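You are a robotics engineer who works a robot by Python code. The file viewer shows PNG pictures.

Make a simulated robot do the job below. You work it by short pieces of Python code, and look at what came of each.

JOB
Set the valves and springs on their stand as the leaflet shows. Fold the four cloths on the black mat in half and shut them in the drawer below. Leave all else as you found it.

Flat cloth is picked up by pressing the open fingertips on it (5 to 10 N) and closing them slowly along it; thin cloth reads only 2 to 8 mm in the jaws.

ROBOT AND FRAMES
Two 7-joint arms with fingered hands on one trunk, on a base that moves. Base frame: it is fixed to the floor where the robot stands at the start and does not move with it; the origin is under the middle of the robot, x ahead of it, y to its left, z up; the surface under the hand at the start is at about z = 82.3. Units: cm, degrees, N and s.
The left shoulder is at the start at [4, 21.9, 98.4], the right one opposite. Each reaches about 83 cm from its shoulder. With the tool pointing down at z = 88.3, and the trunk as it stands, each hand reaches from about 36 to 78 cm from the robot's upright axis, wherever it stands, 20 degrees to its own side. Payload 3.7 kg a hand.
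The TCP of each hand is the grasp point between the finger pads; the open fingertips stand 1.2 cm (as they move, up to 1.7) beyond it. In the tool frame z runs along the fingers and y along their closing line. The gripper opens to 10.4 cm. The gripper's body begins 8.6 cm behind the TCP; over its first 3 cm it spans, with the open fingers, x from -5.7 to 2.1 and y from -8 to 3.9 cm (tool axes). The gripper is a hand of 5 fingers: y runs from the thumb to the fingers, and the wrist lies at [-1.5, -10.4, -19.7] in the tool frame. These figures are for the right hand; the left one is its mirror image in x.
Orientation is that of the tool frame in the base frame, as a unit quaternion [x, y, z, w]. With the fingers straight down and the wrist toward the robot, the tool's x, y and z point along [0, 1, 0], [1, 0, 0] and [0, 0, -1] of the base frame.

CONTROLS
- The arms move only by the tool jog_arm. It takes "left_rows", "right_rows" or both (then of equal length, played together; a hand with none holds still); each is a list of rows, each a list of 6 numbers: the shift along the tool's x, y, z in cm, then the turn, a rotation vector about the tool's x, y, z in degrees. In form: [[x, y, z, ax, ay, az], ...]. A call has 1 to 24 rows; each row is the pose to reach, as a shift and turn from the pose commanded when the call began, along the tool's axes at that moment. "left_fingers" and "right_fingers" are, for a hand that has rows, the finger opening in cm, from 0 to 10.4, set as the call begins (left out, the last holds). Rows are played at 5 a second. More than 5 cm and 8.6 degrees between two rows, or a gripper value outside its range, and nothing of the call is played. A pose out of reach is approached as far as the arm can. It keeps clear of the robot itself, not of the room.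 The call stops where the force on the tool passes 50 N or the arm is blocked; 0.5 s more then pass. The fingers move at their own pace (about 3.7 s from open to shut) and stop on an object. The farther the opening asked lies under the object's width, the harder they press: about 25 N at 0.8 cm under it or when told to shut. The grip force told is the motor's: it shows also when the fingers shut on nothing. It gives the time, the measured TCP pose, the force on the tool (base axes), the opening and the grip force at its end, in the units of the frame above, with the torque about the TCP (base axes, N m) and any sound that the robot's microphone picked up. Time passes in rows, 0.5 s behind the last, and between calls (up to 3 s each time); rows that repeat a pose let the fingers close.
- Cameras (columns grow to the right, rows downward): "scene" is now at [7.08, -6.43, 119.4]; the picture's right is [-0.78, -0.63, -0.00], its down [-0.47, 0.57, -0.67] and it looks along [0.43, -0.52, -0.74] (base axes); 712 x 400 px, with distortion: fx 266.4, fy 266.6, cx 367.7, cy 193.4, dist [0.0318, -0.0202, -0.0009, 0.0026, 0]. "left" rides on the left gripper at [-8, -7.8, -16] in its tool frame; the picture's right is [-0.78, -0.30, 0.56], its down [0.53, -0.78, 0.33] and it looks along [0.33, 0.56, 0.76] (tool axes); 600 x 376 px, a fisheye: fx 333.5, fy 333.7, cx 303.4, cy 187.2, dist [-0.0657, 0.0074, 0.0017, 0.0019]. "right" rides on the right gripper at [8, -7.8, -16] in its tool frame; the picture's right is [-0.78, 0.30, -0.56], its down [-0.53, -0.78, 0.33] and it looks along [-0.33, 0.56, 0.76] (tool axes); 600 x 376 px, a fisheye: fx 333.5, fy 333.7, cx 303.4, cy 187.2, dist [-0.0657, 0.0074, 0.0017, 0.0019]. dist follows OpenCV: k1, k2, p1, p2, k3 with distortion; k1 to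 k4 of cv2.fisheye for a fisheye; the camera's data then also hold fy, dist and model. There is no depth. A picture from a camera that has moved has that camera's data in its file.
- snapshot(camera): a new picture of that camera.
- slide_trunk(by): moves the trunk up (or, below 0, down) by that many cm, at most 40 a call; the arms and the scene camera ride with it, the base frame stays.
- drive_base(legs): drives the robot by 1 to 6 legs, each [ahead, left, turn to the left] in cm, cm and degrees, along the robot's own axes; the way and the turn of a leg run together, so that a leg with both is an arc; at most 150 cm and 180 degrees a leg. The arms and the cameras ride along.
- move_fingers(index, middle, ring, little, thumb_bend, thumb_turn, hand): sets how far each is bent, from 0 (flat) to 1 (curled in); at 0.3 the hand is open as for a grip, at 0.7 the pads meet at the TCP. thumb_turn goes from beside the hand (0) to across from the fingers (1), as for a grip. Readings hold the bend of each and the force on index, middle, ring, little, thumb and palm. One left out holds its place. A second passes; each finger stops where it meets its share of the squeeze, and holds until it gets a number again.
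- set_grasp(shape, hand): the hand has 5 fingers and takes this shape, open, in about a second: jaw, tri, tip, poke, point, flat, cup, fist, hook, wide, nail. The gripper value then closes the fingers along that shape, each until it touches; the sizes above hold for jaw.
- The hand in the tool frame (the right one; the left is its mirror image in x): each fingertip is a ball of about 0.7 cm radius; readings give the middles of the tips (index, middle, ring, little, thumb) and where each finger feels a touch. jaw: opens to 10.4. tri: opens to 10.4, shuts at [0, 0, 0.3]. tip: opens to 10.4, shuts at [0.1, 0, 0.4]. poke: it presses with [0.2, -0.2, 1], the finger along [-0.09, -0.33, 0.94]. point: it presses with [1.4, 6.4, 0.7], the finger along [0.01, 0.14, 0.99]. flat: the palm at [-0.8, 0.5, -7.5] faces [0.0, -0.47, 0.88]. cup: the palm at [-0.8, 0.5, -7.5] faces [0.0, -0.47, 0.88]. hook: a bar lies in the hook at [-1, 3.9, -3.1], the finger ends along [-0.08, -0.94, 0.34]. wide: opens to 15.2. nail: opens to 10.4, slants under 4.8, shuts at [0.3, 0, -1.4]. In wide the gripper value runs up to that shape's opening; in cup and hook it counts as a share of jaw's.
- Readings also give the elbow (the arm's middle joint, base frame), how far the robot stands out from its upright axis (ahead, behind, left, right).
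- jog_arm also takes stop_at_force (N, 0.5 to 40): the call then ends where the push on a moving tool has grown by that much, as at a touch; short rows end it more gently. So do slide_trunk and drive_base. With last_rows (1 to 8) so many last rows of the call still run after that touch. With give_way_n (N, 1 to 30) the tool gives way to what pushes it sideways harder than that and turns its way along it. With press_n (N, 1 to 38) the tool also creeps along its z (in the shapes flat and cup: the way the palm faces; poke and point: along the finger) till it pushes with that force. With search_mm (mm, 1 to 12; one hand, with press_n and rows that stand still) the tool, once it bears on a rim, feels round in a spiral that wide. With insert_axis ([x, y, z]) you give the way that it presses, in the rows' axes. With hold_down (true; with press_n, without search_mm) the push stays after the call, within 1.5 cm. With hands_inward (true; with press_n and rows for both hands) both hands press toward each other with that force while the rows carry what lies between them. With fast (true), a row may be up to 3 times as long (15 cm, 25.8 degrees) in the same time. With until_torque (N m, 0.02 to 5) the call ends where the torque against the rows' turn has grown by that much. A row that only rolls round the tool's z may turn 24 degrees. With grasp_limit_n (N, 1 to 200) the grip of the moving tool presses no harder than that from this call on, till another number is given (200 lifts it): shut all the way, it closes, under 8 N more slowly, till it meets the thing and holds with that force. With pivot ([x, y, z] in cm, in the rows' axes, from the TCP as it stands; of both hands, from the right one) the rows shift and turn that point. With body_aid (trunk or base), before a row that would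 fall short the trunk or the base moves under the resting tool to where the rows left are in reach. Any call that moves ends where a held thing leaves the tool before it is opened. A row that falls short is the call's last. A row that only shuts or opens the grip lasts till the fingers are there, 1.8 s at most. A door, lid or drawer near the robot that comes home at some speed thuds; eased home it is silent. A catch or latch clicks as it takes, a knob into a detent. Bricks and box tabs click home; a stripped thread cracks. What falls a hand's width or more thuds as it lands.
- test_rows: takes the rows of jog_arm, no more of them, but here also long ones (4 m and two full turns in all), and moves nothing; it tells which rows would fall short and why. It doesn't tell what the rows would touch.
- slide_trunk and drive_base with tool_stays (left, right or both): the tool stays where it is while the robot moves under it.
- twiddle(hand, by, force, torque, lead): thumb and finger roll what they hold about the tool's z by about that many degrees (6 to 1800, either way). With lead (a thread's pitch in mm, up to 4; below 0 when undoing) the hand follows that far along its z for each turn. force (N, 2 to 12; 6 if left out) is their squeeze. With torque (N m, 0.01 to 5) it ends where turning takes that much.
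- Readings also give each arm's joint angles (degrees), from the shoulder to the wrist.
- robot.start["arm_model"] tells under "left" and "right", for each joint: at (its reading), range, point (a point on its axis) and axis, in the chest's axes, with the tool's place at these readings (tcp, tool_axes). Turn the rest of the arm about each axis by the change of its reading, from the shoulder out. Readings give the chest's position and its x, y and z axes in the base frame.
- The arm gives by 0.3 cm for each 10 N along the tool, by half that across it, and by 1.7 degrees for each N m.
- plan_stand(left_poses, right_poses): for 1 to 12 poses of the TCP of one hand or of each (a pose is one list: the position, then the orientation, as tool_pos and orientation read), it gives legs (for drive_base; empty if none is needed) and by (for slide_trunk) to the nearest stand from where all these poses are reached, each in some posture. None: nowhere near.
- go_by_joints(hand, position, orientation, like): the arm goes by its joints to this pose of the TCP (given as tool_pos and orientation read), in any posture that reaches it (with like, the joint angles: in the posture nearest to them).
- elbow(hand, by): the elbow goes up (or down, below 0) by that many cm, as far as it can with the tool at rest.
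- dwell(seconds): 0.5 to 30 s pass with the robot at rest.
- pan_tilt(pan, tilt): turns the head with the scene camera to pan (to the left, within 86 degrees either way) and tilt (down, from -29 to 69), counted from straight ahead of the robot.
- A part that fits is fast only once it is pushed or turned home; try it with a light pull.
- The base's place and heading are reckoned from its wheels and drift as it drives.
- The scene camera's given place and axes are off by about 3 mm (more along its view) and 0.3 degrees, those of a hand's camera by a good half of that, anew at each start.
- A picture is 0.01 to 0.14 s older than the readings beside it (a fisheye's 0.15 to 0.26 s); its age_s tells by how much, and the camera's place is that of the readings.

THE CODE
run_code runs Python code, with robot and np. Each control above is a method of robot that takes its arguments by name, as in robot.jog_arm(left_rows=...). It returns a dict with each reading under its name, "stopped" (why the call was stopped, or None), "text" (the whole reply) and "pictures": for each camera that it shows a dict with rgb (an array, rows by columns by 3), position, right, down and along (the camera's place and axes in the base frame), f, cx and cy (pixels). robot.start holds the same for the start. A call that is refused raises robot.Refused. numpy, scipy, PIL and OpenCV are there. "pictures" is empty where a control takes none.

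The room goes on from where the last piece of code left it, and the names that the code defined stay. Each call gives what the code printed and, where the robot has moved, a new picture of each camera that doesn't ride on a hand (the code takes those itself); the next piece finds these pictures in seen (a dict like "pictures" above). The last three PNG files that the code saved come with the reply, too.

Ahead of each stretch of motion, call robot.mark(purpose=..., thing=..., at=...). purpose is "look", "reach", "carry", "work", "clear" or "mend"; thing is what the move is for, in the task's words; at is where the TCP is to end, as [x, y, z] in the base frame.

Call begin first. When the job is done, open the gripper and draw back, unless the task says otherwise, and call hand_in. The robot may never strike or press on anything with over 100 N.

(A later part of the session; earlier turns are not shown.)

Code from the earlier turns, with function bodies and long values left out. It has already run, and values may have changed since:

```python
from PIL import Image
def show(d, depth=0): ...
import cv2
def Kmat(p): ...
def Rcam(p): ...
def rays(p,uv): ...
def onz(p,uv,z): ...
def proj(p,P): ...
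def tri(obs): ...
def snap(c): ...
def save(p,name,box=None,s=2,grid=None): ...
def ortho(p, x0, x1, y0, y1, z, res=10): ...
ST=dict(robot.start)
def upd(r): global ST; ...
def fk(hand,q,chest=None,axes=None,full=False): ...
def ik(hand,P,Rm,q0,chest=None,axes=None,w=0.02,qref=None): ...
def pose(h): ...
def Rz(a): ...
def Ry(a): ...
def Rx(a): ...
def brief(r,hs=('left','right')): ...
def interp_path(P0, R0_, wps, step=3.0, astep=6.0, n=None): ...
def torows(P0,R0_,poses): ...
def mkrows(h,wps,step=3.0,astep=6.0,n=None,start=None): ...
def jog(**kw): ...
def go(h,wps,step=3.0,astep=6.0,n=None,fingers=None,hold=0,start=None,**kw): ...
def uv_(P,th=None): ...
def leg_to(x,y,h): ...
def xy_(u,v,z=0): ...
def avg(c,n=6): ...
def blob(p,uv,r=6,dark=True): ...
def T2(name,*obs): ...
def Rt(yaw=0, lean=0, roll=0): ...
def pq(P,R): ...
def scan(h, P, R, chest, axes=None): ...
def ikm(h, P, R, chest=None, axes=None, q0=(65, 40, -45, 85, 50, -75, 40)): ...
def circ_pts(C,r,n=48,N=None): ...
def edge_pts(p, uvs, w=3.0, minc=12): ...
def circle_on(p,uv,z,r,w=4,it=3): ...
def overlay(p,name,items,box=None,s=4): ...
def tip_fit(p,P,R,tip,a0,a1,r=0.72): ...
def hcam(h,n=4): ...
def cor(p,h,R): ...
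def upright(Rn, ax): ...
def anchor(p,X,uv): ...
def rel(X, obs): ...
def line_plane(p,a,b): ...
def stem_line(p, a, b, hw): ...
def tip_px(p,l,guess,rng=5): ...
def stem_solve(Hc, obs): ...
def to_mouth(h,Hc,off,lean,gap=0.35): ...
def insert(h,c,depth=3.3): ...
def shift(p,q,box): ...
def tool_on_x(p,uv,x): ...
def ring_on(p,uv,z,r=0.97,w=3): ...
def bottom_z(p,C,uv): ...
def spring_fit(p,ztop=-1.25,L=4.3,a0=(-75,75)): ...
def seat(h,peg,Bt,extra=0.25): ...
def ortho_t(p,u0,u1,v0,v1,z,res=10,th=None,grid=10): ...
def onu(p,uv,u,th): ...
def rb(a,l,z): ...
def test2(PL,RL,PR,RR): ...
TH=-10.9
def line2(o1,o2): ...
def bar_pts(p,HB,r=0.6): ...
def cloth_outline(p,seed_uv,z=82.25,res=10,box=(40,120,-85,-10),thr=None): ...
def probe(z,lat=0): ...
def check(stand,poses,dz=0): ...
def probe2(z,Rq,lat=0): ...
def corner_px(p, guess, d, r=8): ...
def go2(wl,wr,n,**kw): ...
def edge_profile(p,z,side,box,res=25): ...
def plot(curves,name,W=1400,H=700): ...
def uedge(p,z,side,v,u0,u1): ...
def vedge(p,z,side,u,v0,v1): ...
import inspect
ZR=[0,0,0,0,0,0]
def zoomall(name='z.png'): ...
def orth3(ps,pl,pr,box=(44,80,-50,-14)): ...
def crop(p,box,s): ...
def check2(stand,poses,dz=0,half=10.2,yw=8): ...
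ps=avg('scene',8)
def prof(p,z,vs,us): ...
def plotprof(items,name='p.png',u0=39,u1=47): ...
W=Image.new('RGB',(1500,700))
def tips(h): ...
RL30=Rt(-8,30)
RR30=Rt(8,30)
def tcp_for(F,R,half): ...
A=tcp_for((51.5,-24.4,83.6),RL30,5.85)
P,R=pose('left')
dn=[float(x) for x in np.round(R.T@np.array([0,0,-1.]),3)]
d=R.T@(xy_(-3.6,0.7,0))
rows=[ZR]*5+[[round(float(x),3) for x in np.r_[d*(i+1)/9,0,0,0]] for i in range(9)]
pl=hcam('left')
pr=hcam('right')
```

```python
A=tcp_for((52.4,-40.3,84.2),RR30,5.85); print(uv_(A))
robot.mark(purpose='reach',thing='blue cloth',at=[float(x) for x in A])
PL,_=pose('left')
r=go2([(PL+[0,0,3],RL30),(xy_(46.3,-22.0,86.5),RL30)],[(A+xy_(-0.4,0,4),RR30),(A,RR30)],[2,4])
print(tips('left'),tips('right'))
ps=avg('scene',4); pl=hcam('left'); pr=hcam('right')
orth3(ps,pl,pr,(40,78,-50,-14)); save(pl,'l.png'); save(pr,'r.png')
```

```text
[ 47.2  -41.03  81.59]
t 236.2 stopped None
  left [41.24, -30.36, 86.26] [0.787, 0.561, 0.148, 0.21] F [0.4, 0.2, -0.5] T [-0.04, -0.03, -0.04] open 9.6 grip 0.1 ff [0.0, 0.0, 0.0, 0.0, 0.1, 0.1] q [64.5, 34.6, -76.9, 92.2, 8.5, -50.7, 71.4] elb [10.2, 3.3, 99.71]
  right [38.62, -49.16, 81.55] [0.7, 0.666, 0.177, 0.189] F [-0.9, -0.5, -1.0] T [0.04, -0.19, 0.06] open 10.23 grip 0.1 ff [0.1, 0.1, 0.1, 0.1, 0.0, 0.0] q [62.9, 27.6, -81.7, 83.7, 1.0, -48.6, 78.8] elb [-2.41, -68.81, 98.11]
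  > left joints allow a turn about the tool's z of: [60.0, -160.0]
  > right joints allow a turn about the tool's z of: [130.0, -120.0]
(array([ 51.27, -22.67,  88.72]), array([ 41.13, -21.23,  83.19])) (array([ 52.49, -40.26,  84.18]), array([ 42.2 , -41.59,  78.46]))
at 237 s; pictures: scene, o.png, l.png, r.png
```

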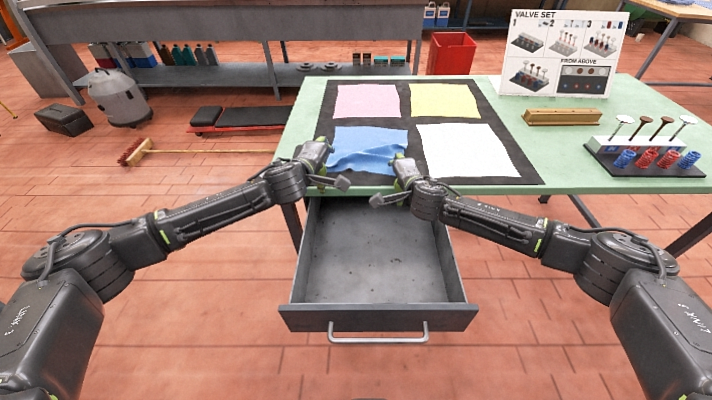

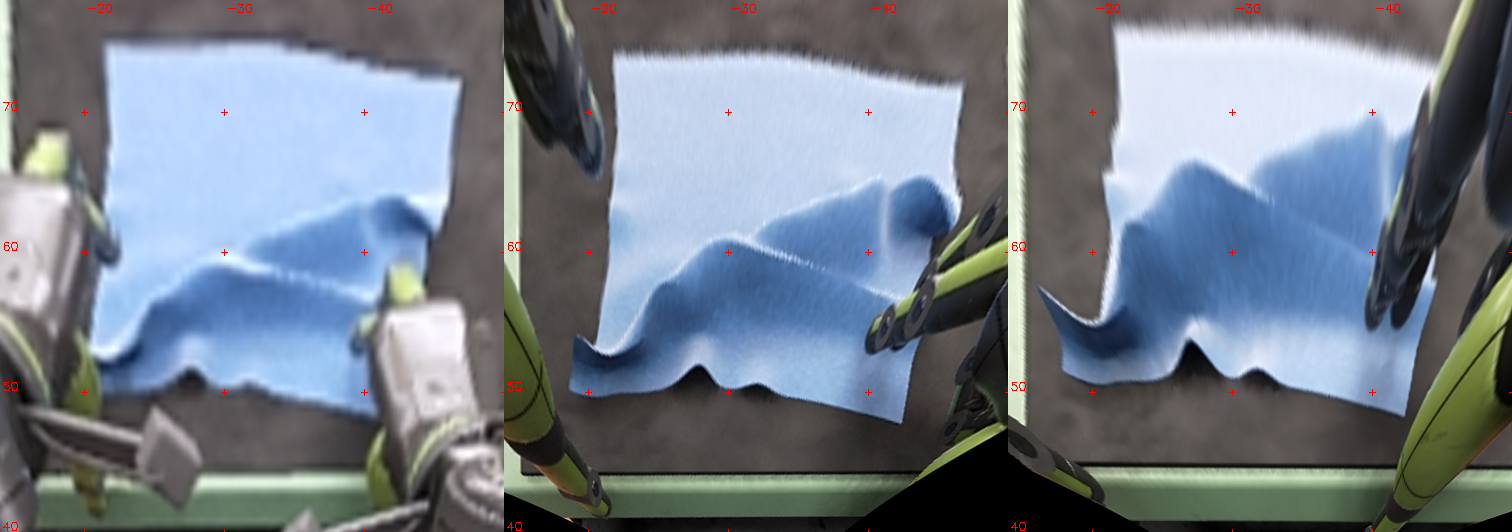

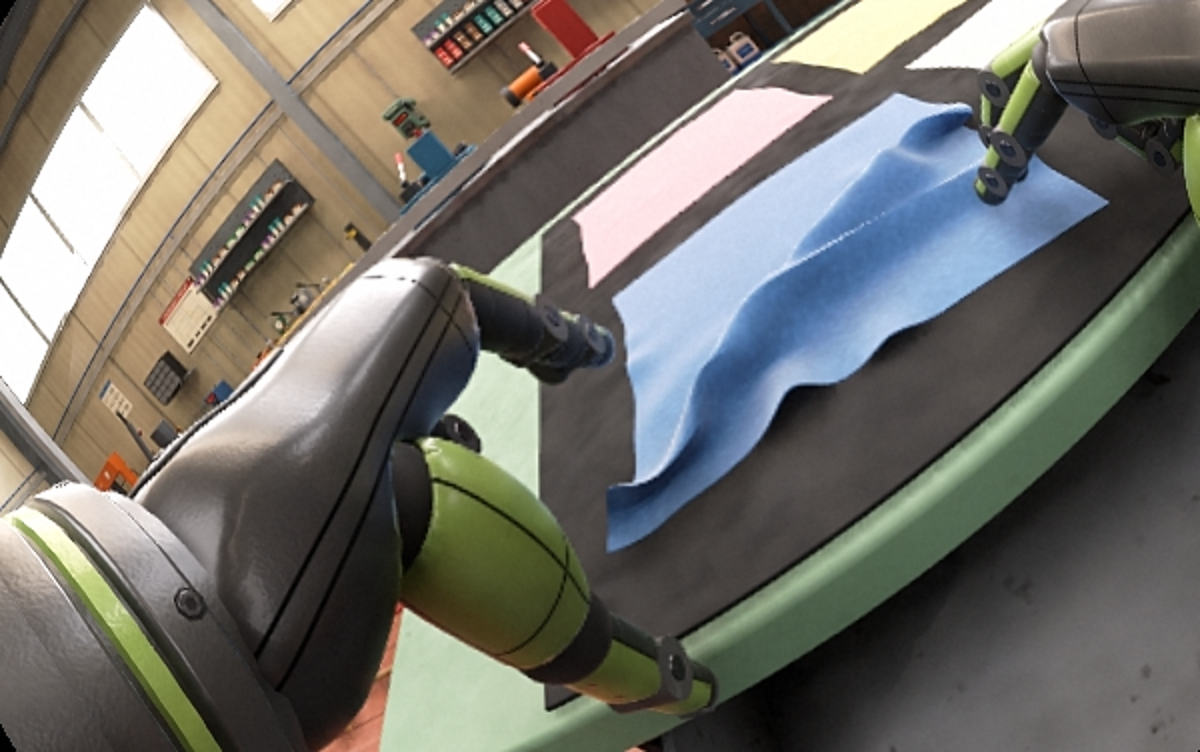

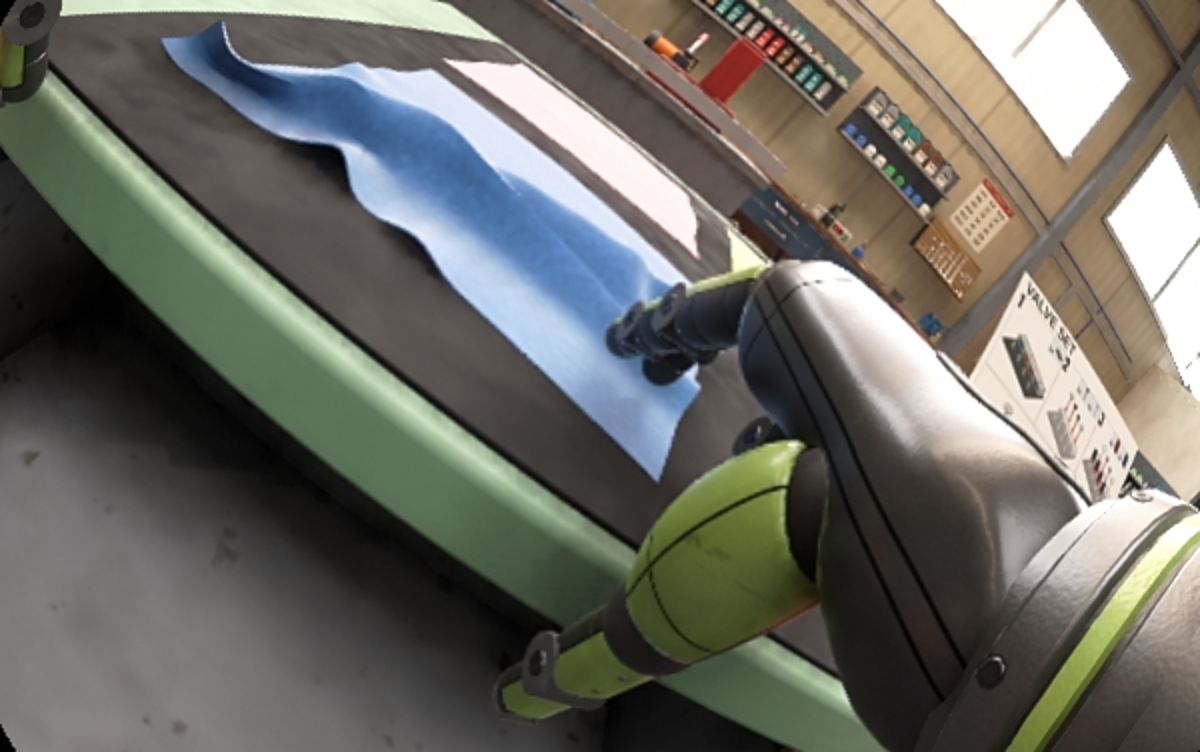

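```python
def blue_mask(p):
    a=p['rgb'].astype(float); return (a[...,2]-a[...,0]>25)&(a[...,2]>110)
robot.mark(purpose='work',thing='blue cloth',at=[float(x) for x in A+xy_(-4,0,-0.8)])
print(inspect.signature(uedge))
P,R=pose('right')
r=jog(right_rows=[ZR]*5,press_n=7,insert_axis=dn)
print(tips('right'))
pl=hcam('left'); pr=hcam('right')
print([uedge(pl,82.2,'near',v,44,53) for v in(-36,-39,-41)],[uedge(pr,82.85,'near',v,44,53) for v in(-36,-39,-41)])
d=R.T@(xy_(-2,-0.3,0))
r=jog(right_rows=[[round(float(x),3) for x in np.r_[d*(i+1)/10,0,0,0]] for i in range(10)],press_n=7,insert_axis=dn)
print(tips('right'),ST['right_fingertips'])
pl=hcam('left'); pr=hcam('right')
print([uedge(pl,82.2,'near',v,44,53) for v in(-36,-39,-41)],[uedge(pr,82.85,'near',v,44,53) for v in(-36,-39,-41)])
save(pl,'l.png'); save(pr,'r.png')
```

```text
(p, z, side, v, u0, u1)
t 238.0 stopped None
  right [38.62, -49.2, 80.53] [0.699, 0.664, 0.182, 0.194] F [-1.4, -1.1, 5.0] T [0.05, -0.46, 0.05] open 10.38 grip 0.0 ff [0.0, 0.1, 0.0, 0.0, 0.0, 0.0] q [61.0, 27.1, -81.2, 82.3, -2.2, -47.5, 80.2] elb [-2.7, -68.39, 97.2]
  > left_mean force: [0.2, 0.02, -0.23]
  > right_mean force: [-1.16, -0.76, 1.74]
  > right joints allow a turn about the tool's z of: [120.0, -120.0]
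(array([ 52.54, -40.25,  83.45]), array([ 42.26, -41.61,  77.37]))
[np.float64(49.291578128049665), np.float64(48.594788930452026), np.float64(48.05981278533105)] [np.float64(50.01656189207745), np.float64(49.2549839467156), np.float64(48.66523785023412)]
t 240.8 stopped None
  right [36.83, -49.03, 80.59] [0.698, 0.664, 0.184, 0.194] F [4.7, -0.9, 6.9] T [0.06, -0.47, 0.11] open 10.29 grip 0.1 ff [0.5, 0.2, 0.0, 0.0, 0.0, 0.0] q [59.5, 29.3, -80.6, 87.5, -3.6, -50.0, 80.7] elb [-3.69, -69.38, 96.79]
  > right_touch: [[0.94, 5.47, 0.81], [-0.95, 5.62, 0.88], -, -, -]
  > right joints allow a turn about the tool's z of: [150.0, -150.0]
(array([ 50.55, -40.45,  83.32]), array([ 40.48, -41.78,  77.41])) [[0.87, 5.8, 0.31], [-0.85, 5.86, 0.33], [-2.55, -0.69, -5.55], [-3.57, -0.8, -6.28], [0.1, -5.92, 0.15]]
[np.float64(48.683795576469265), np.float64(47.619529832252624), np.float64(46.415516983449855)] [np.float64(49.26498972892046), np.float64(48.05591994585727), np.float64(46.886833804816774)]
at 241 s; pictures: scene, l.png, r.png
```

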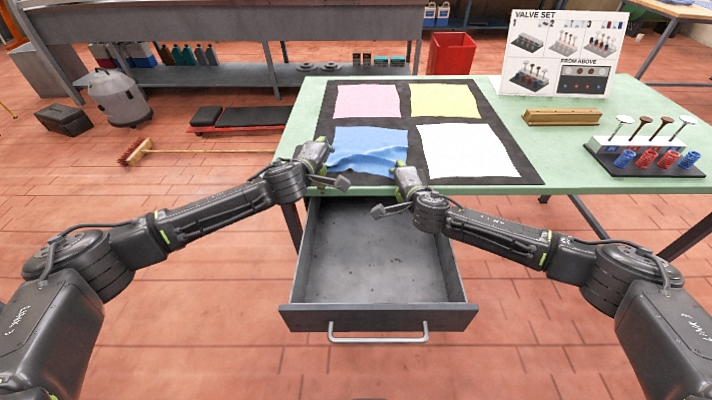

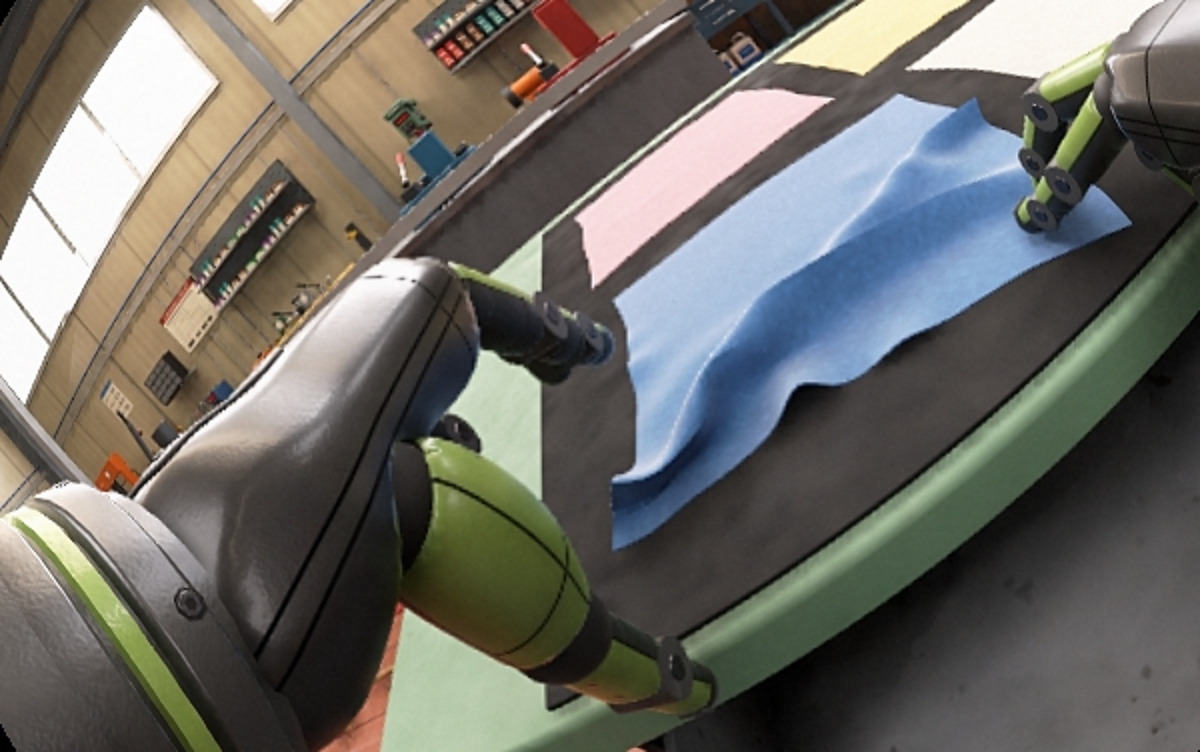

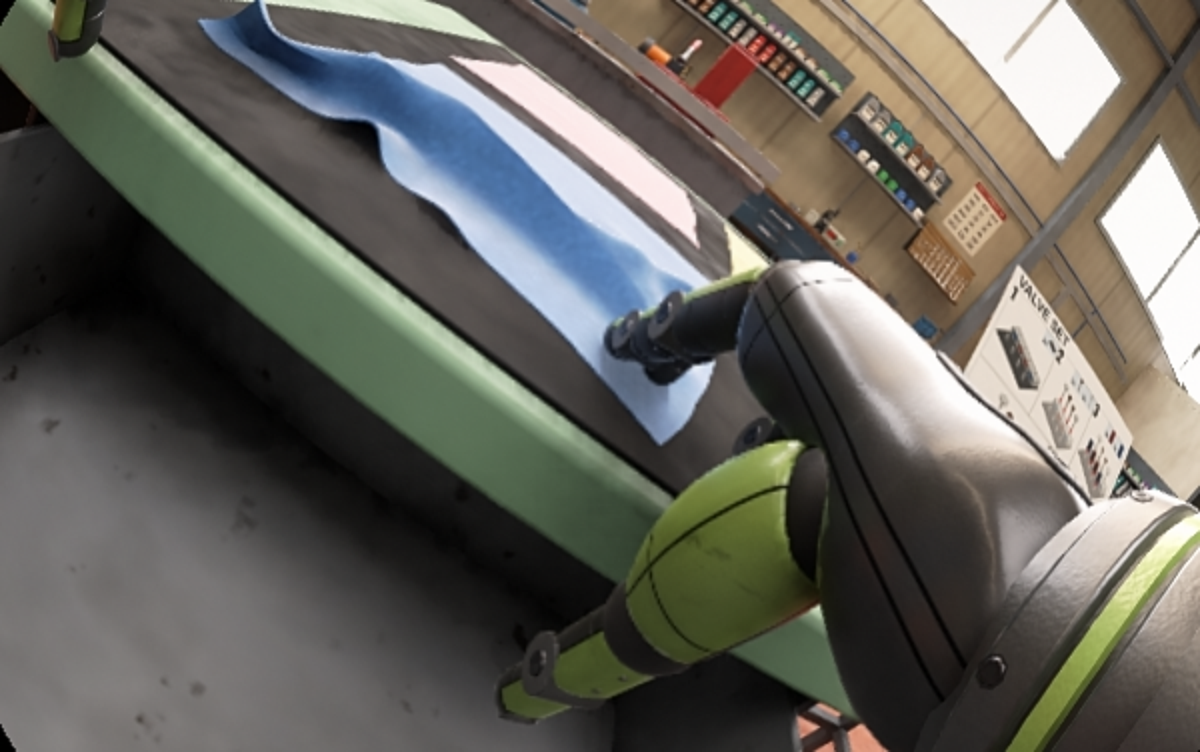

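```python
A=tcp_for((53.0,-23.2,84.4),RL30,5.8); B=tcp_for((52.4,-23.1,83.1),RL30,5.8); print(uv_(A),uv_(B))
robot.mark(purpose='reach',thing='blue cloth',at=[float(x) for x in B])
print('thumb u at A',uv_(A+RL30@np.array([0,-5.9,0.1])))
r=go('left',[(A+xy_(-0.5,0,2),RL30),(A+xy_(-0.3,0,0),RL30),(B,RL30)],n=[2,2,3])
r=jog(left_rows=[ZR]*4,press_n=7,insert_axis=dn)
print(tips('left'))
pl=hcam('left'); pr=hcam('right')
print([uedge(pl,82.2,'near',v,44,53) for v in(-21,-23,-25)])
save(pl,'l0.png')
robot.mark(purpose='work',thing='blue cloth',at=[float(x) for x in B+xy_(-2.6,0.6,-0.4)])
P,R=pose('left'); d=R.T@(xy_(-2.6,0.6,0))
r=jog(left_rows=[[round(float(x),3) for x in np.r_[d*(i+1)/13,0,0,0]] for i in range(13)],press_n=7,insert_axis=dn)
print(tips('left'),tips('right'),ST['left_fingertips'],ST['right_ft_force'])
pl=hcam('left'); pr=hcam('right')
print([uedge(pl,82.2,'near',v,44.8,53) for v in(-21,-23,-25)])
save(pl,'l.png'); save(pr,'r.png')
```

```text
[ 47.85 -22.48  81.81] [ 47.25 -22.38  80.51]
thumb u at A [ 42.84 -21.77  78.78]
t 242.8 stopped None
  left [42.13, -30.91, 80.51] [0.785, 0.563, 0.152, 0.209] F [0.4, -0.1, 0.0] T [-0.01, 0.02, 0.0] open 9.6 grip 0.0 ff [0.0, 0.0, 0.1, 0.0, 0.1, 0.0] q [58.2, 30.3, -76.1, 83.7, -0.2, -45.2, 74.9] elb [9.41, 1.41, 96.51]
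  > right_touch: [-, [-0.93, 5.7, 0.91], -, -, -]
  > left joints allow a turn about the tool's z of: [120.0, -130.0]
t 244.1 stopped None
  left [42.18, -30.9, 79.97] [0.784, 0.562, 0.154, 0.215] F [-0.9, 1.4, 5.2] T [-0.12, -0.25, 0.03] open 9.66 grip 0.0 ff [0.0, 0.1, 0.0, 0.1, 0.1, 0.0] q [57.0, 30.0, -75.6, 82.8, -2.3, -44.3, 75.9] elb [9.11, 1.3, 96.02]
  > left_mean force: [-0.29, 0.67, 2.85]
  > right_mean force: [3.86, -0.94, 6.42]
  > right_touch: [-, [-0.94, 5.6, 0.96], -, -, -]
  > left joints allow a turn about the tool's z of: [120.0, -130.0]
(array([ 52.44, -23.04,  82.7 ]), array([ 42.2 , -21.61,  76.82]))
[np.float64(49.3799184743419), np.float64(51.7837251026461), np.float64(50.051180271319105)]
t 247.2 stopped None
  left [39.91, -30.0, 79.89] [0.784, 0.56, 0.157, 0.217] F [4.7, -1.7, 7.0] T [-0.05, -0.28, -0.05] open 9.69 grip 0.1 ff [0.0, 0.0, 0.0, 0.0, 0.1, 0.0] q [54.5, 33.2, -74.9, 89.4, -4.3, -47.0, 76.6] elb [8.1, 3.1, 95.42]
  > right_touch: [-, [-0.83, 5.55, 0.93], -, -, -]
  > left joints allow a turn about the tool's z of: [340.0, -160.0]
(array([ 50.06, -22.7 ,  82.75]), array([ 39.83, -21.14,  76.7 ])) (array([ 50.55, -40.41,  83.36]), array([ 40.43, -41.83,  77.43])) [[-0.99, 5.95, 0.2], [0.88, 6.0, 0.33], [2.43, -0.7, -5.5], [3.6, -0.86, -6.26], [0.06, -6.01, 0.1]] [2.4, -1.0, 7.5]
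[np.float64(50.46087468113472), np.float64(49.63735397323816), np.float64(48.393162131997585)]
at 247 s; pictures: scene, l0.png, l.png, r.png
```

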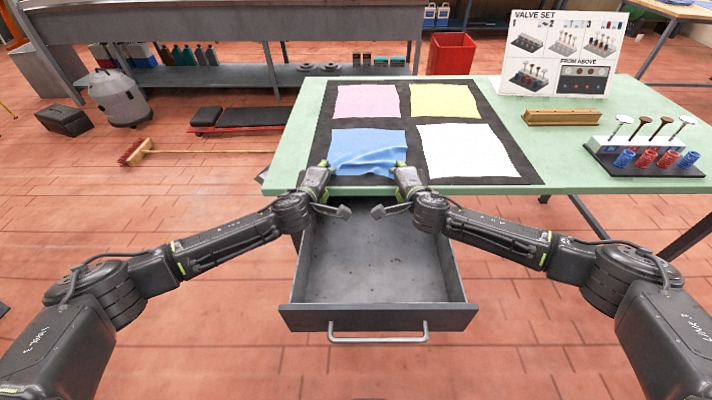

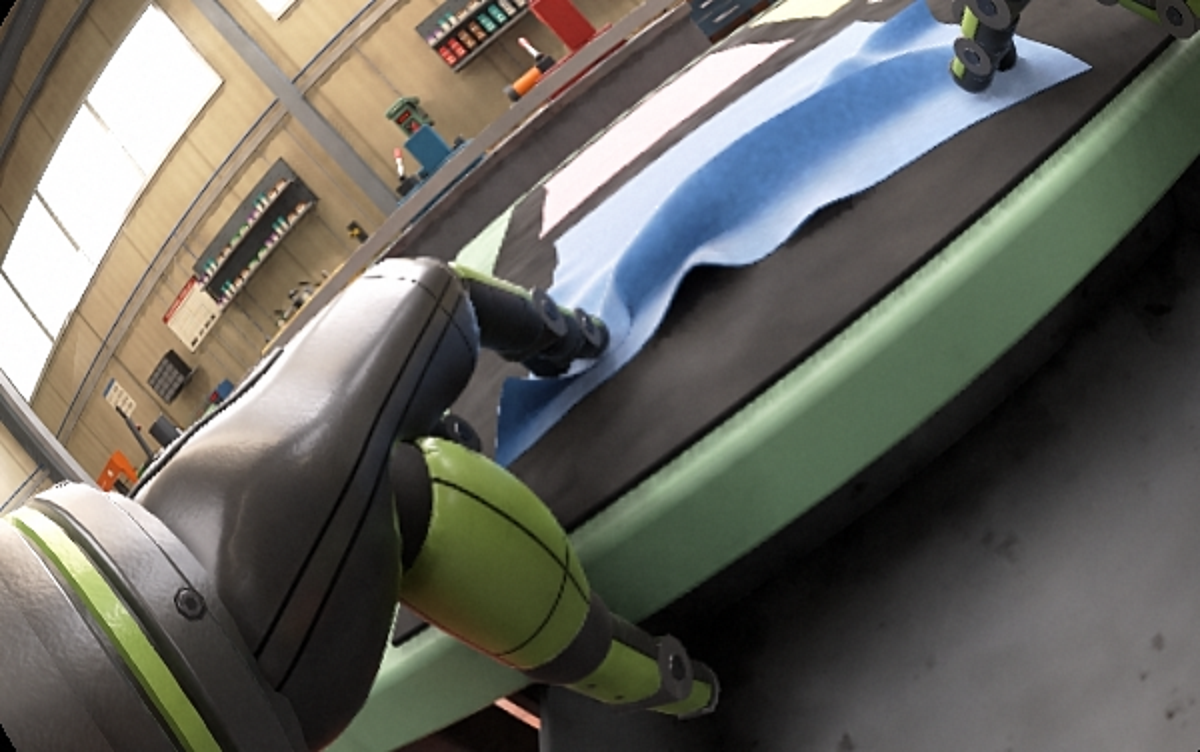

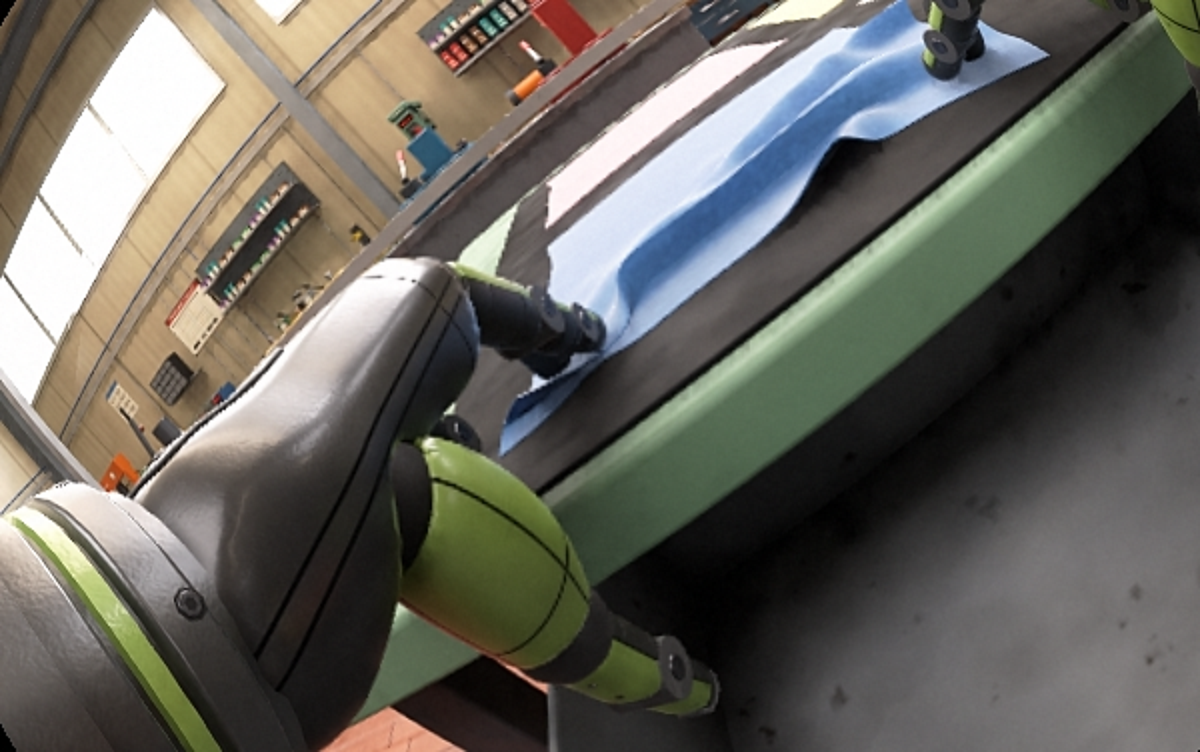

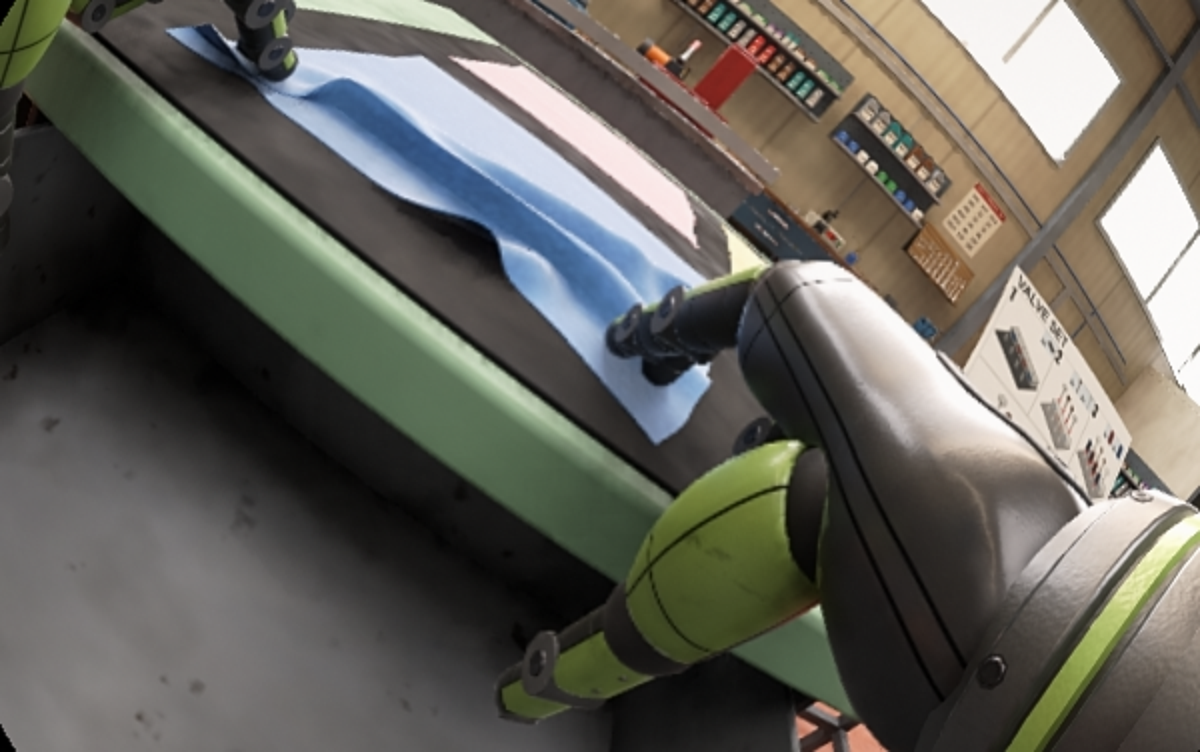

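```python
ps=avg('scene',8); pl=hcam('left',6); pr=hcam('right',6)
def orth3(ps,pl,pr,box=(44,80,-50,-14),res=14,zl=82.2,zr=82.85):
    a=ortho_t(ps,*box,82.25,res=res,grid=5); b=ortho_t(pl,*box,zl,res=res,grid=5); c=ortho_t(pr,*box,zr,res=res,grid=5)
    Image.fromarray(np.vstack([a,b,c])).save('o.png')
orth3(ps,pl,pr,(42,58,-47,-15),res=28,zl=82.05,zr=82.7)
W=Image.new('RGB',(1500,700)); W.paste(crop(pr,(70,0,190,80),6),(0,0)); W.paste(crop(pl,(230,130,350,245),6),(750,0)); W.save('z.png')
```

```text
at 250 s; pictures: o.png, z.png
```

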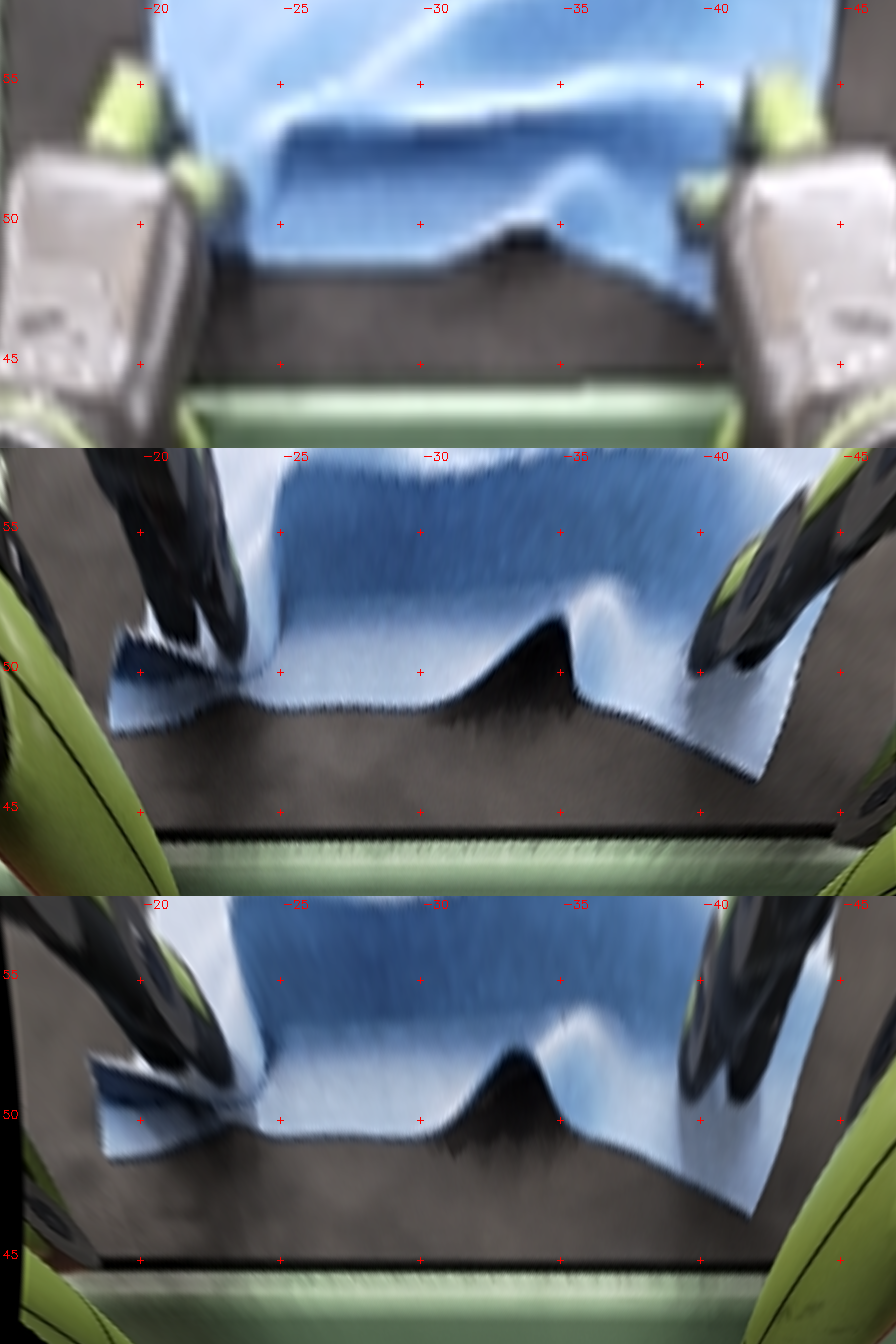

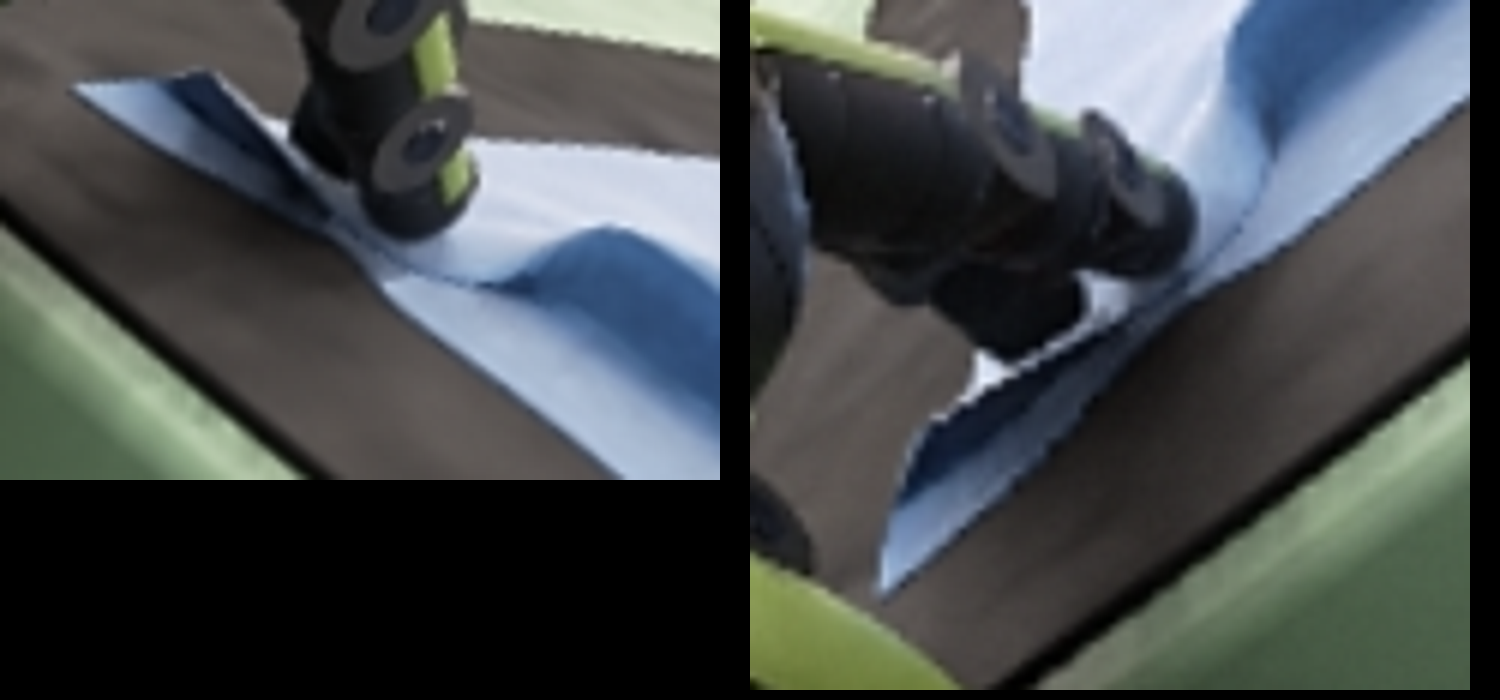

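```python
P,R=pose('left'); d=R.T@(xy_(3.3,0.3,0))
robot.mark(purpose='mend',thing='blue cloth',at=[float(x) for x in P+xy_(3.3,0.3,0)])
r=jog(left_rows=[[round(float(x),3) for x in np.r_[d*(i+1)/14,0,0,0]] for i in range(14)],press_n=6,insert_axis=dn)
print(tips('left'),tips('right'),ST['left_fingertips'],ST['right_ft_force'])
ps=avg('scene',4); pl=hcam('left'); pr=hcam('right')
orth3(ps,pl,pr,(42,58,-47,-15),res=28,zl=82.05,zr=82.7)
save(pl,'l.png'); save(pr,'r.png')
```

```text
t 253.1 stopped None
  left [42.96, -30.25, 79.96] [0.784, 0.561, 0.155, 0.215] F [-1.9, 1.0, 5.1] T [-0.16, -0.32, -0.01] open 9.66 grip 0.1 ff [0.1, 0.2, 0.1, 0.0, 0.0, 0.1] q [56.7, 30.1, -74.4, 81.1, -1.7, -42.3, 74.4] elb [9.1, 1.39, 95.9]
  > right_touch: [-, [-0.89, 5.78, 0.91], -, -, -]
  > left joints allow a turn about the tool's z of: [120.0, -130.0]
(array([ 53.07, -22.31,  82.64]), array([ 42.85, -20.81,  76.8 ])) (array([ 50.58, -40.44,  83.39]), array([ 40.33, -41.81,  77.38])) [[-0.84, 5.85, 0.3], [0.83, 5.86, 0.43], [2.43, -0.7, -5.5], [3.6, -0.86, -6.26], [0.06, -6.01, 0.1]] [1.3, -0.4, 7.2]
at 253 s; pictures: scene, o.png, l.png, r.png
```

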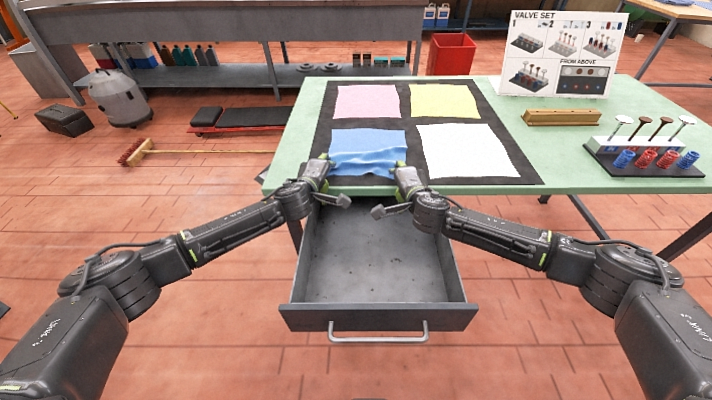

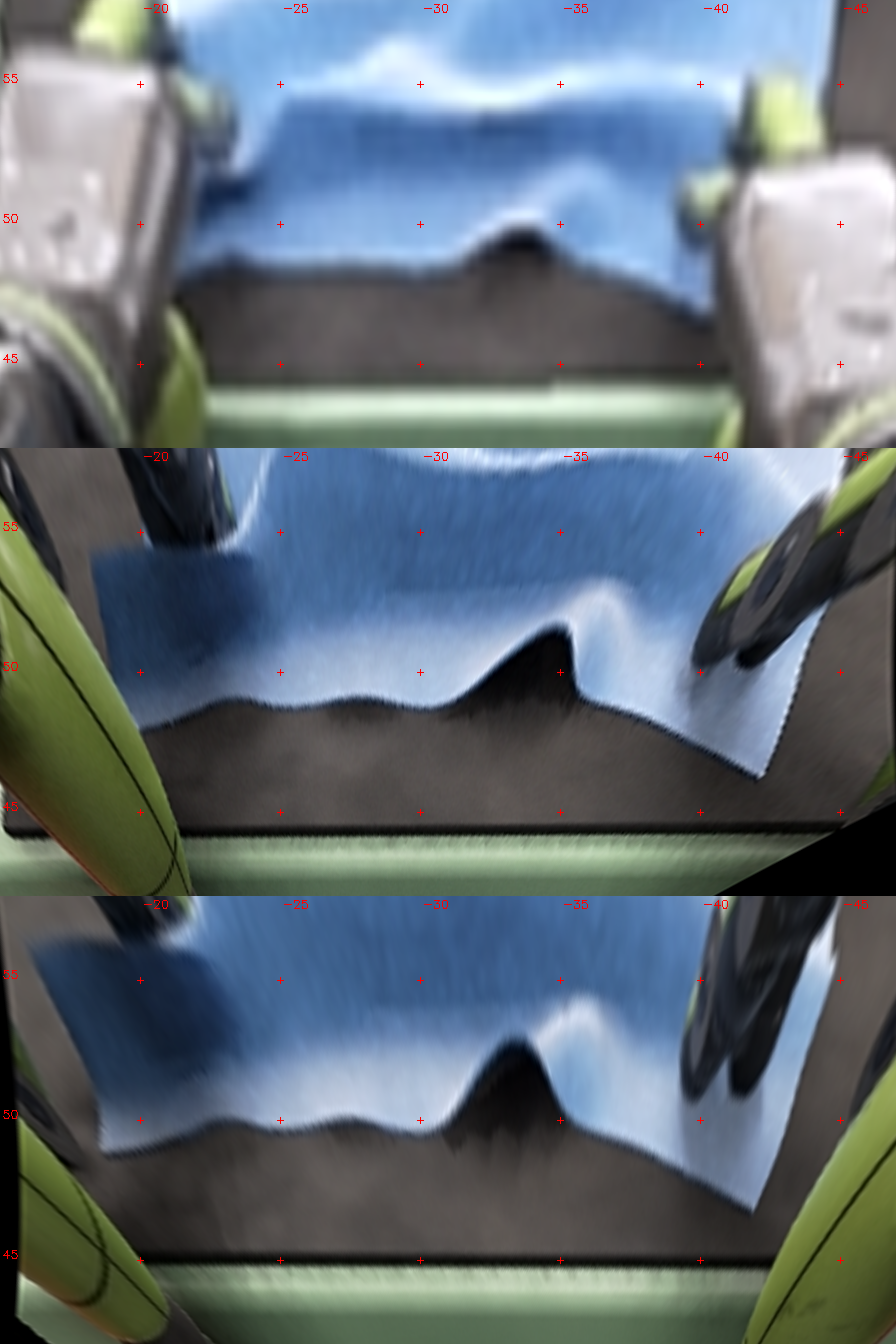

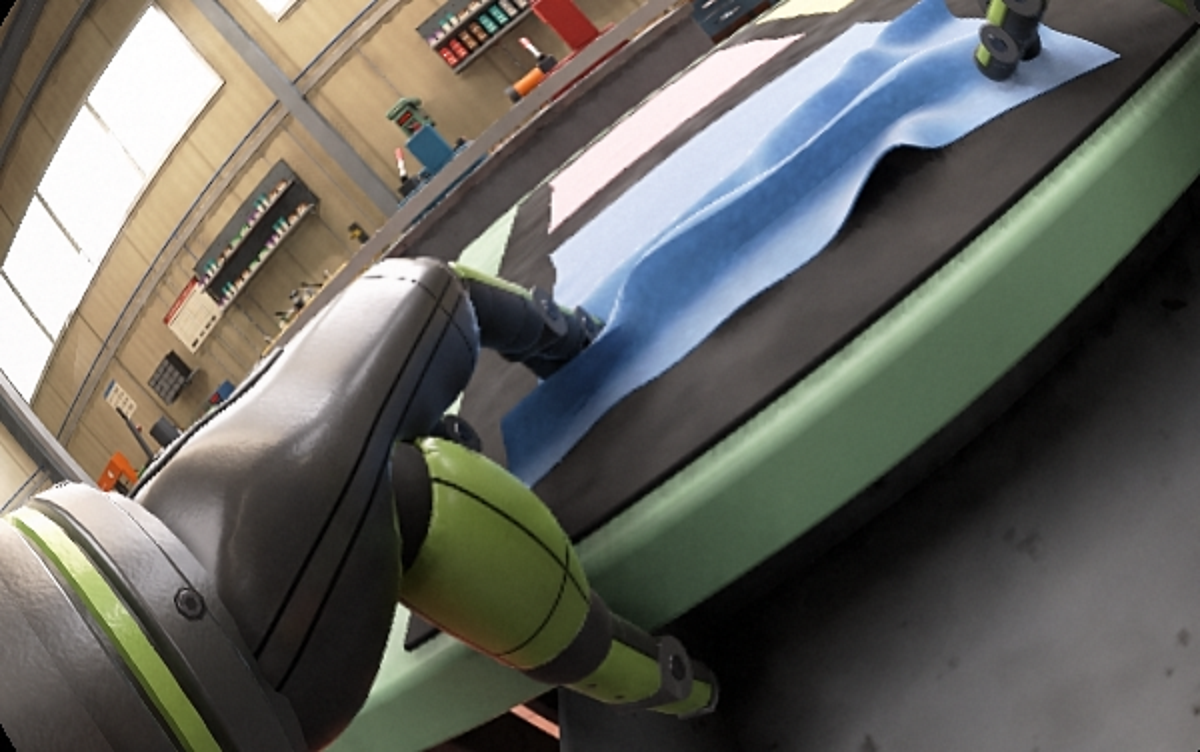

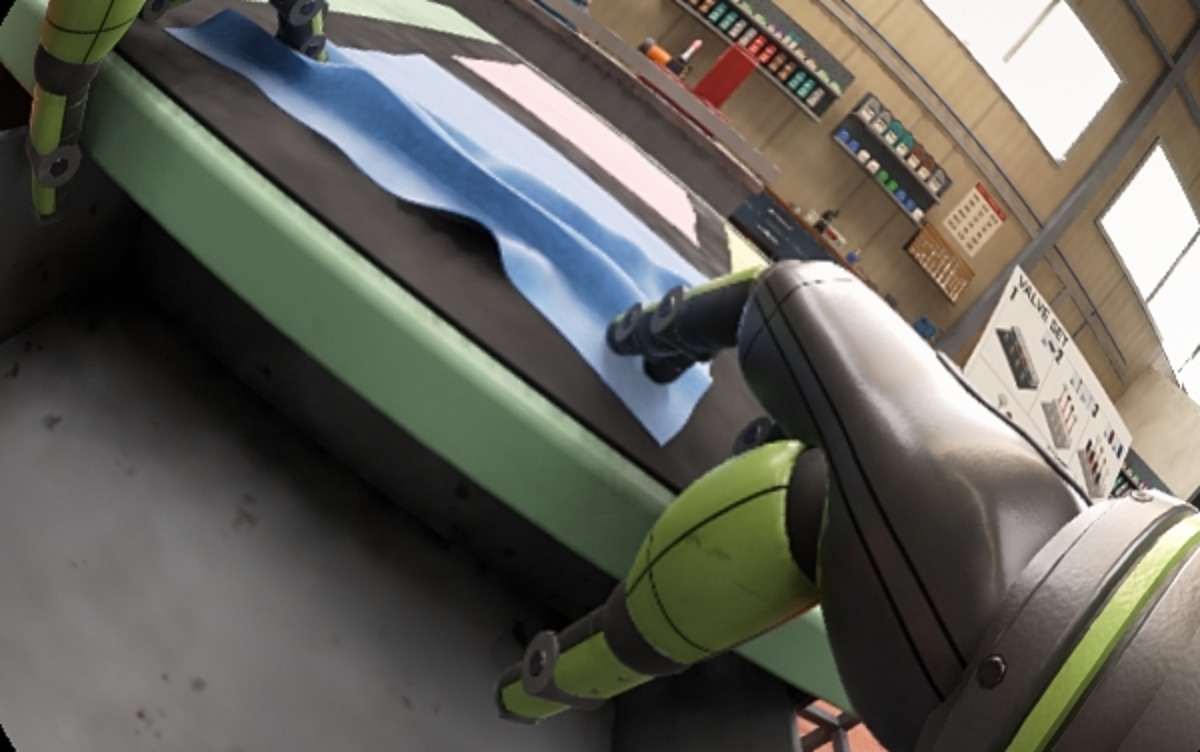

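```python
P,R=pose('left')
B=tcp_for((50.9,-21.7,83.0),RL30,5.85)
robot.mark(purpose='reach',thing='blue cloth',at=[float(x) for x in B])
r=go('left',[(P+xy_(-0.1,0,1.0),RL30),(P+xy_(-0.7,0.1,2.0),RL30),(B+xy_(0,0,1.5),RL30),(B,RL30)],n=[1,1,2,3])
r=jog(left_rows=[ZR]*4,press_n=7,insert_axis=dn)
print(tips('left'))
save(hcam('left'),'l0.png')
def drag(dl,dr,n,N=7,**kw):
    for h,dd in(('left',dl),('right',dr)):
        if dd is None: continue
        P,R=pose(h); d=R.T@xy_(dd[0],dd[1],0)
        kw[h+'_rows']=[[round(float(x),3) for x in np.r_[d*(i+1)/n,0,0,0]] for i in range(n)]
        ax=[float(x) for x in np.round(R.T@np.array([0,0,-1.]),3)]
    ax[0]=0.0
    return jog(press_n=N,insert_axis=ax,**kw)
robot.mark(purpose='work',thing='blue cloth',at=[float(x) for x in B+xy_(-3.4,0.2,-0.3)])
r=drag((-3.4,0.2),(-2.4,-0.6),17)
print(tips('left'),tips('right'))
ps=avg('scene',4); pl=hcam('left'); pr=hcam('right')
orth3(ps,pl,pr,(40,56,-47,-15),res=28,zl=82.05,zr=82.7)
save(pl,'l.png')
```

```text
t 255.2 stopped None
  left [40.96, -29.19, 80.17] [0.787, 0.562, 0.15, 0.206] F [-0.7, 0.3, 2.8] T [-0.08, -0.14, 0.0] open 9.66 grip 0.1 ff [0.0, 0.1, 0.0, 0.0, 0.0, 0.0] q [55.5, 33.5, -73.9, 87.6, -0.1, -45.6, 73.1] elb [8.4, 3.19, 95.88]
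  > right_touch: [-, [-0.9, 5.58, 0.9], -, -, -]
  > left joints allow a turn about the tool's z of: [140.0, -160.0]
t 256.5 stopped None
  left [40.98, -29.21, 79.95] [0.786, 0.561, 0.153, 0.21] F [-0.3, -0.2, 6.2] T [-0.12, -0.33, 0.0] open 9.66 grip 0.1 ff [0.2, 0.2, 0.0, 0.1, 0.1, 0.0] q [54.9, 33.2, -73.6, 87.1, -1.5, -45.1, 73.7] elb [8.22, 3.1, 95.59]
  > left_mean force: [-0.71, 0.09, 4.25]
  > right_mean force: [1.36, -0.9, 7.07]
  > right_touch: [-, [-0.83, 5.64, 0.92], -, -, -]
  > left joints allow a turn about the tool's z of: [140.0, -150.0]
(array([ 51.06, -21.71,  82.66]), array([ 40.68, -20.14,  76.85]))
t 260.4 stopped None
  left [37.91, -28.38, 79.96] [0.786, 0.561, 0.153, 0.211] F [5.3, -1.3, 7.3] T [-0.07, -0.28, -0.04] open 9.69 grip 0.1 ff [0.1, 0.3, 0.0, 0.0, 0.1, 0.0] q [51.6, 36.8, -72.6, 95.6, -3.9, -49.4, 74.8] elb [6.91, 4.98, 95.01]
  right [34.37, -49.17, 80.52] [0.698, 0.664, 0.184, 0.195] F [5.1, -0.2, 7.0] T [-0.01, -0.45, 0.15] open 10.38 grip 0.1 ff [0.1, 0.6, 0.0, 0.0, 0.0, 0.1] q [57.4, 32.4, -80.1, 93.7, -5.1, -53.0, 81.1] elb [-5.09, -70.59, 96.32]
  > left_touch: [-, [0.97, 5.52, 0.93], -, -, -]
  > right_touch: [-, [-0.79, 5.74, 0.89], -, -, -]
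  > left joints allow a turn about the tool's z of: [330.0, -170.0]
  > right joints allow a turn about the tool's z of: [160.0, -340.0]
(array([ 47.88, -21.46,  82.7 ]), array([ 37.51, -19.91,  76.85])) (array([ 48.16, -41.  ,  83.4 ]), array([ 38.09, -42.39,  77.33]))
at 261 s; pictures: scene, l0.png, o.png, l.png
```

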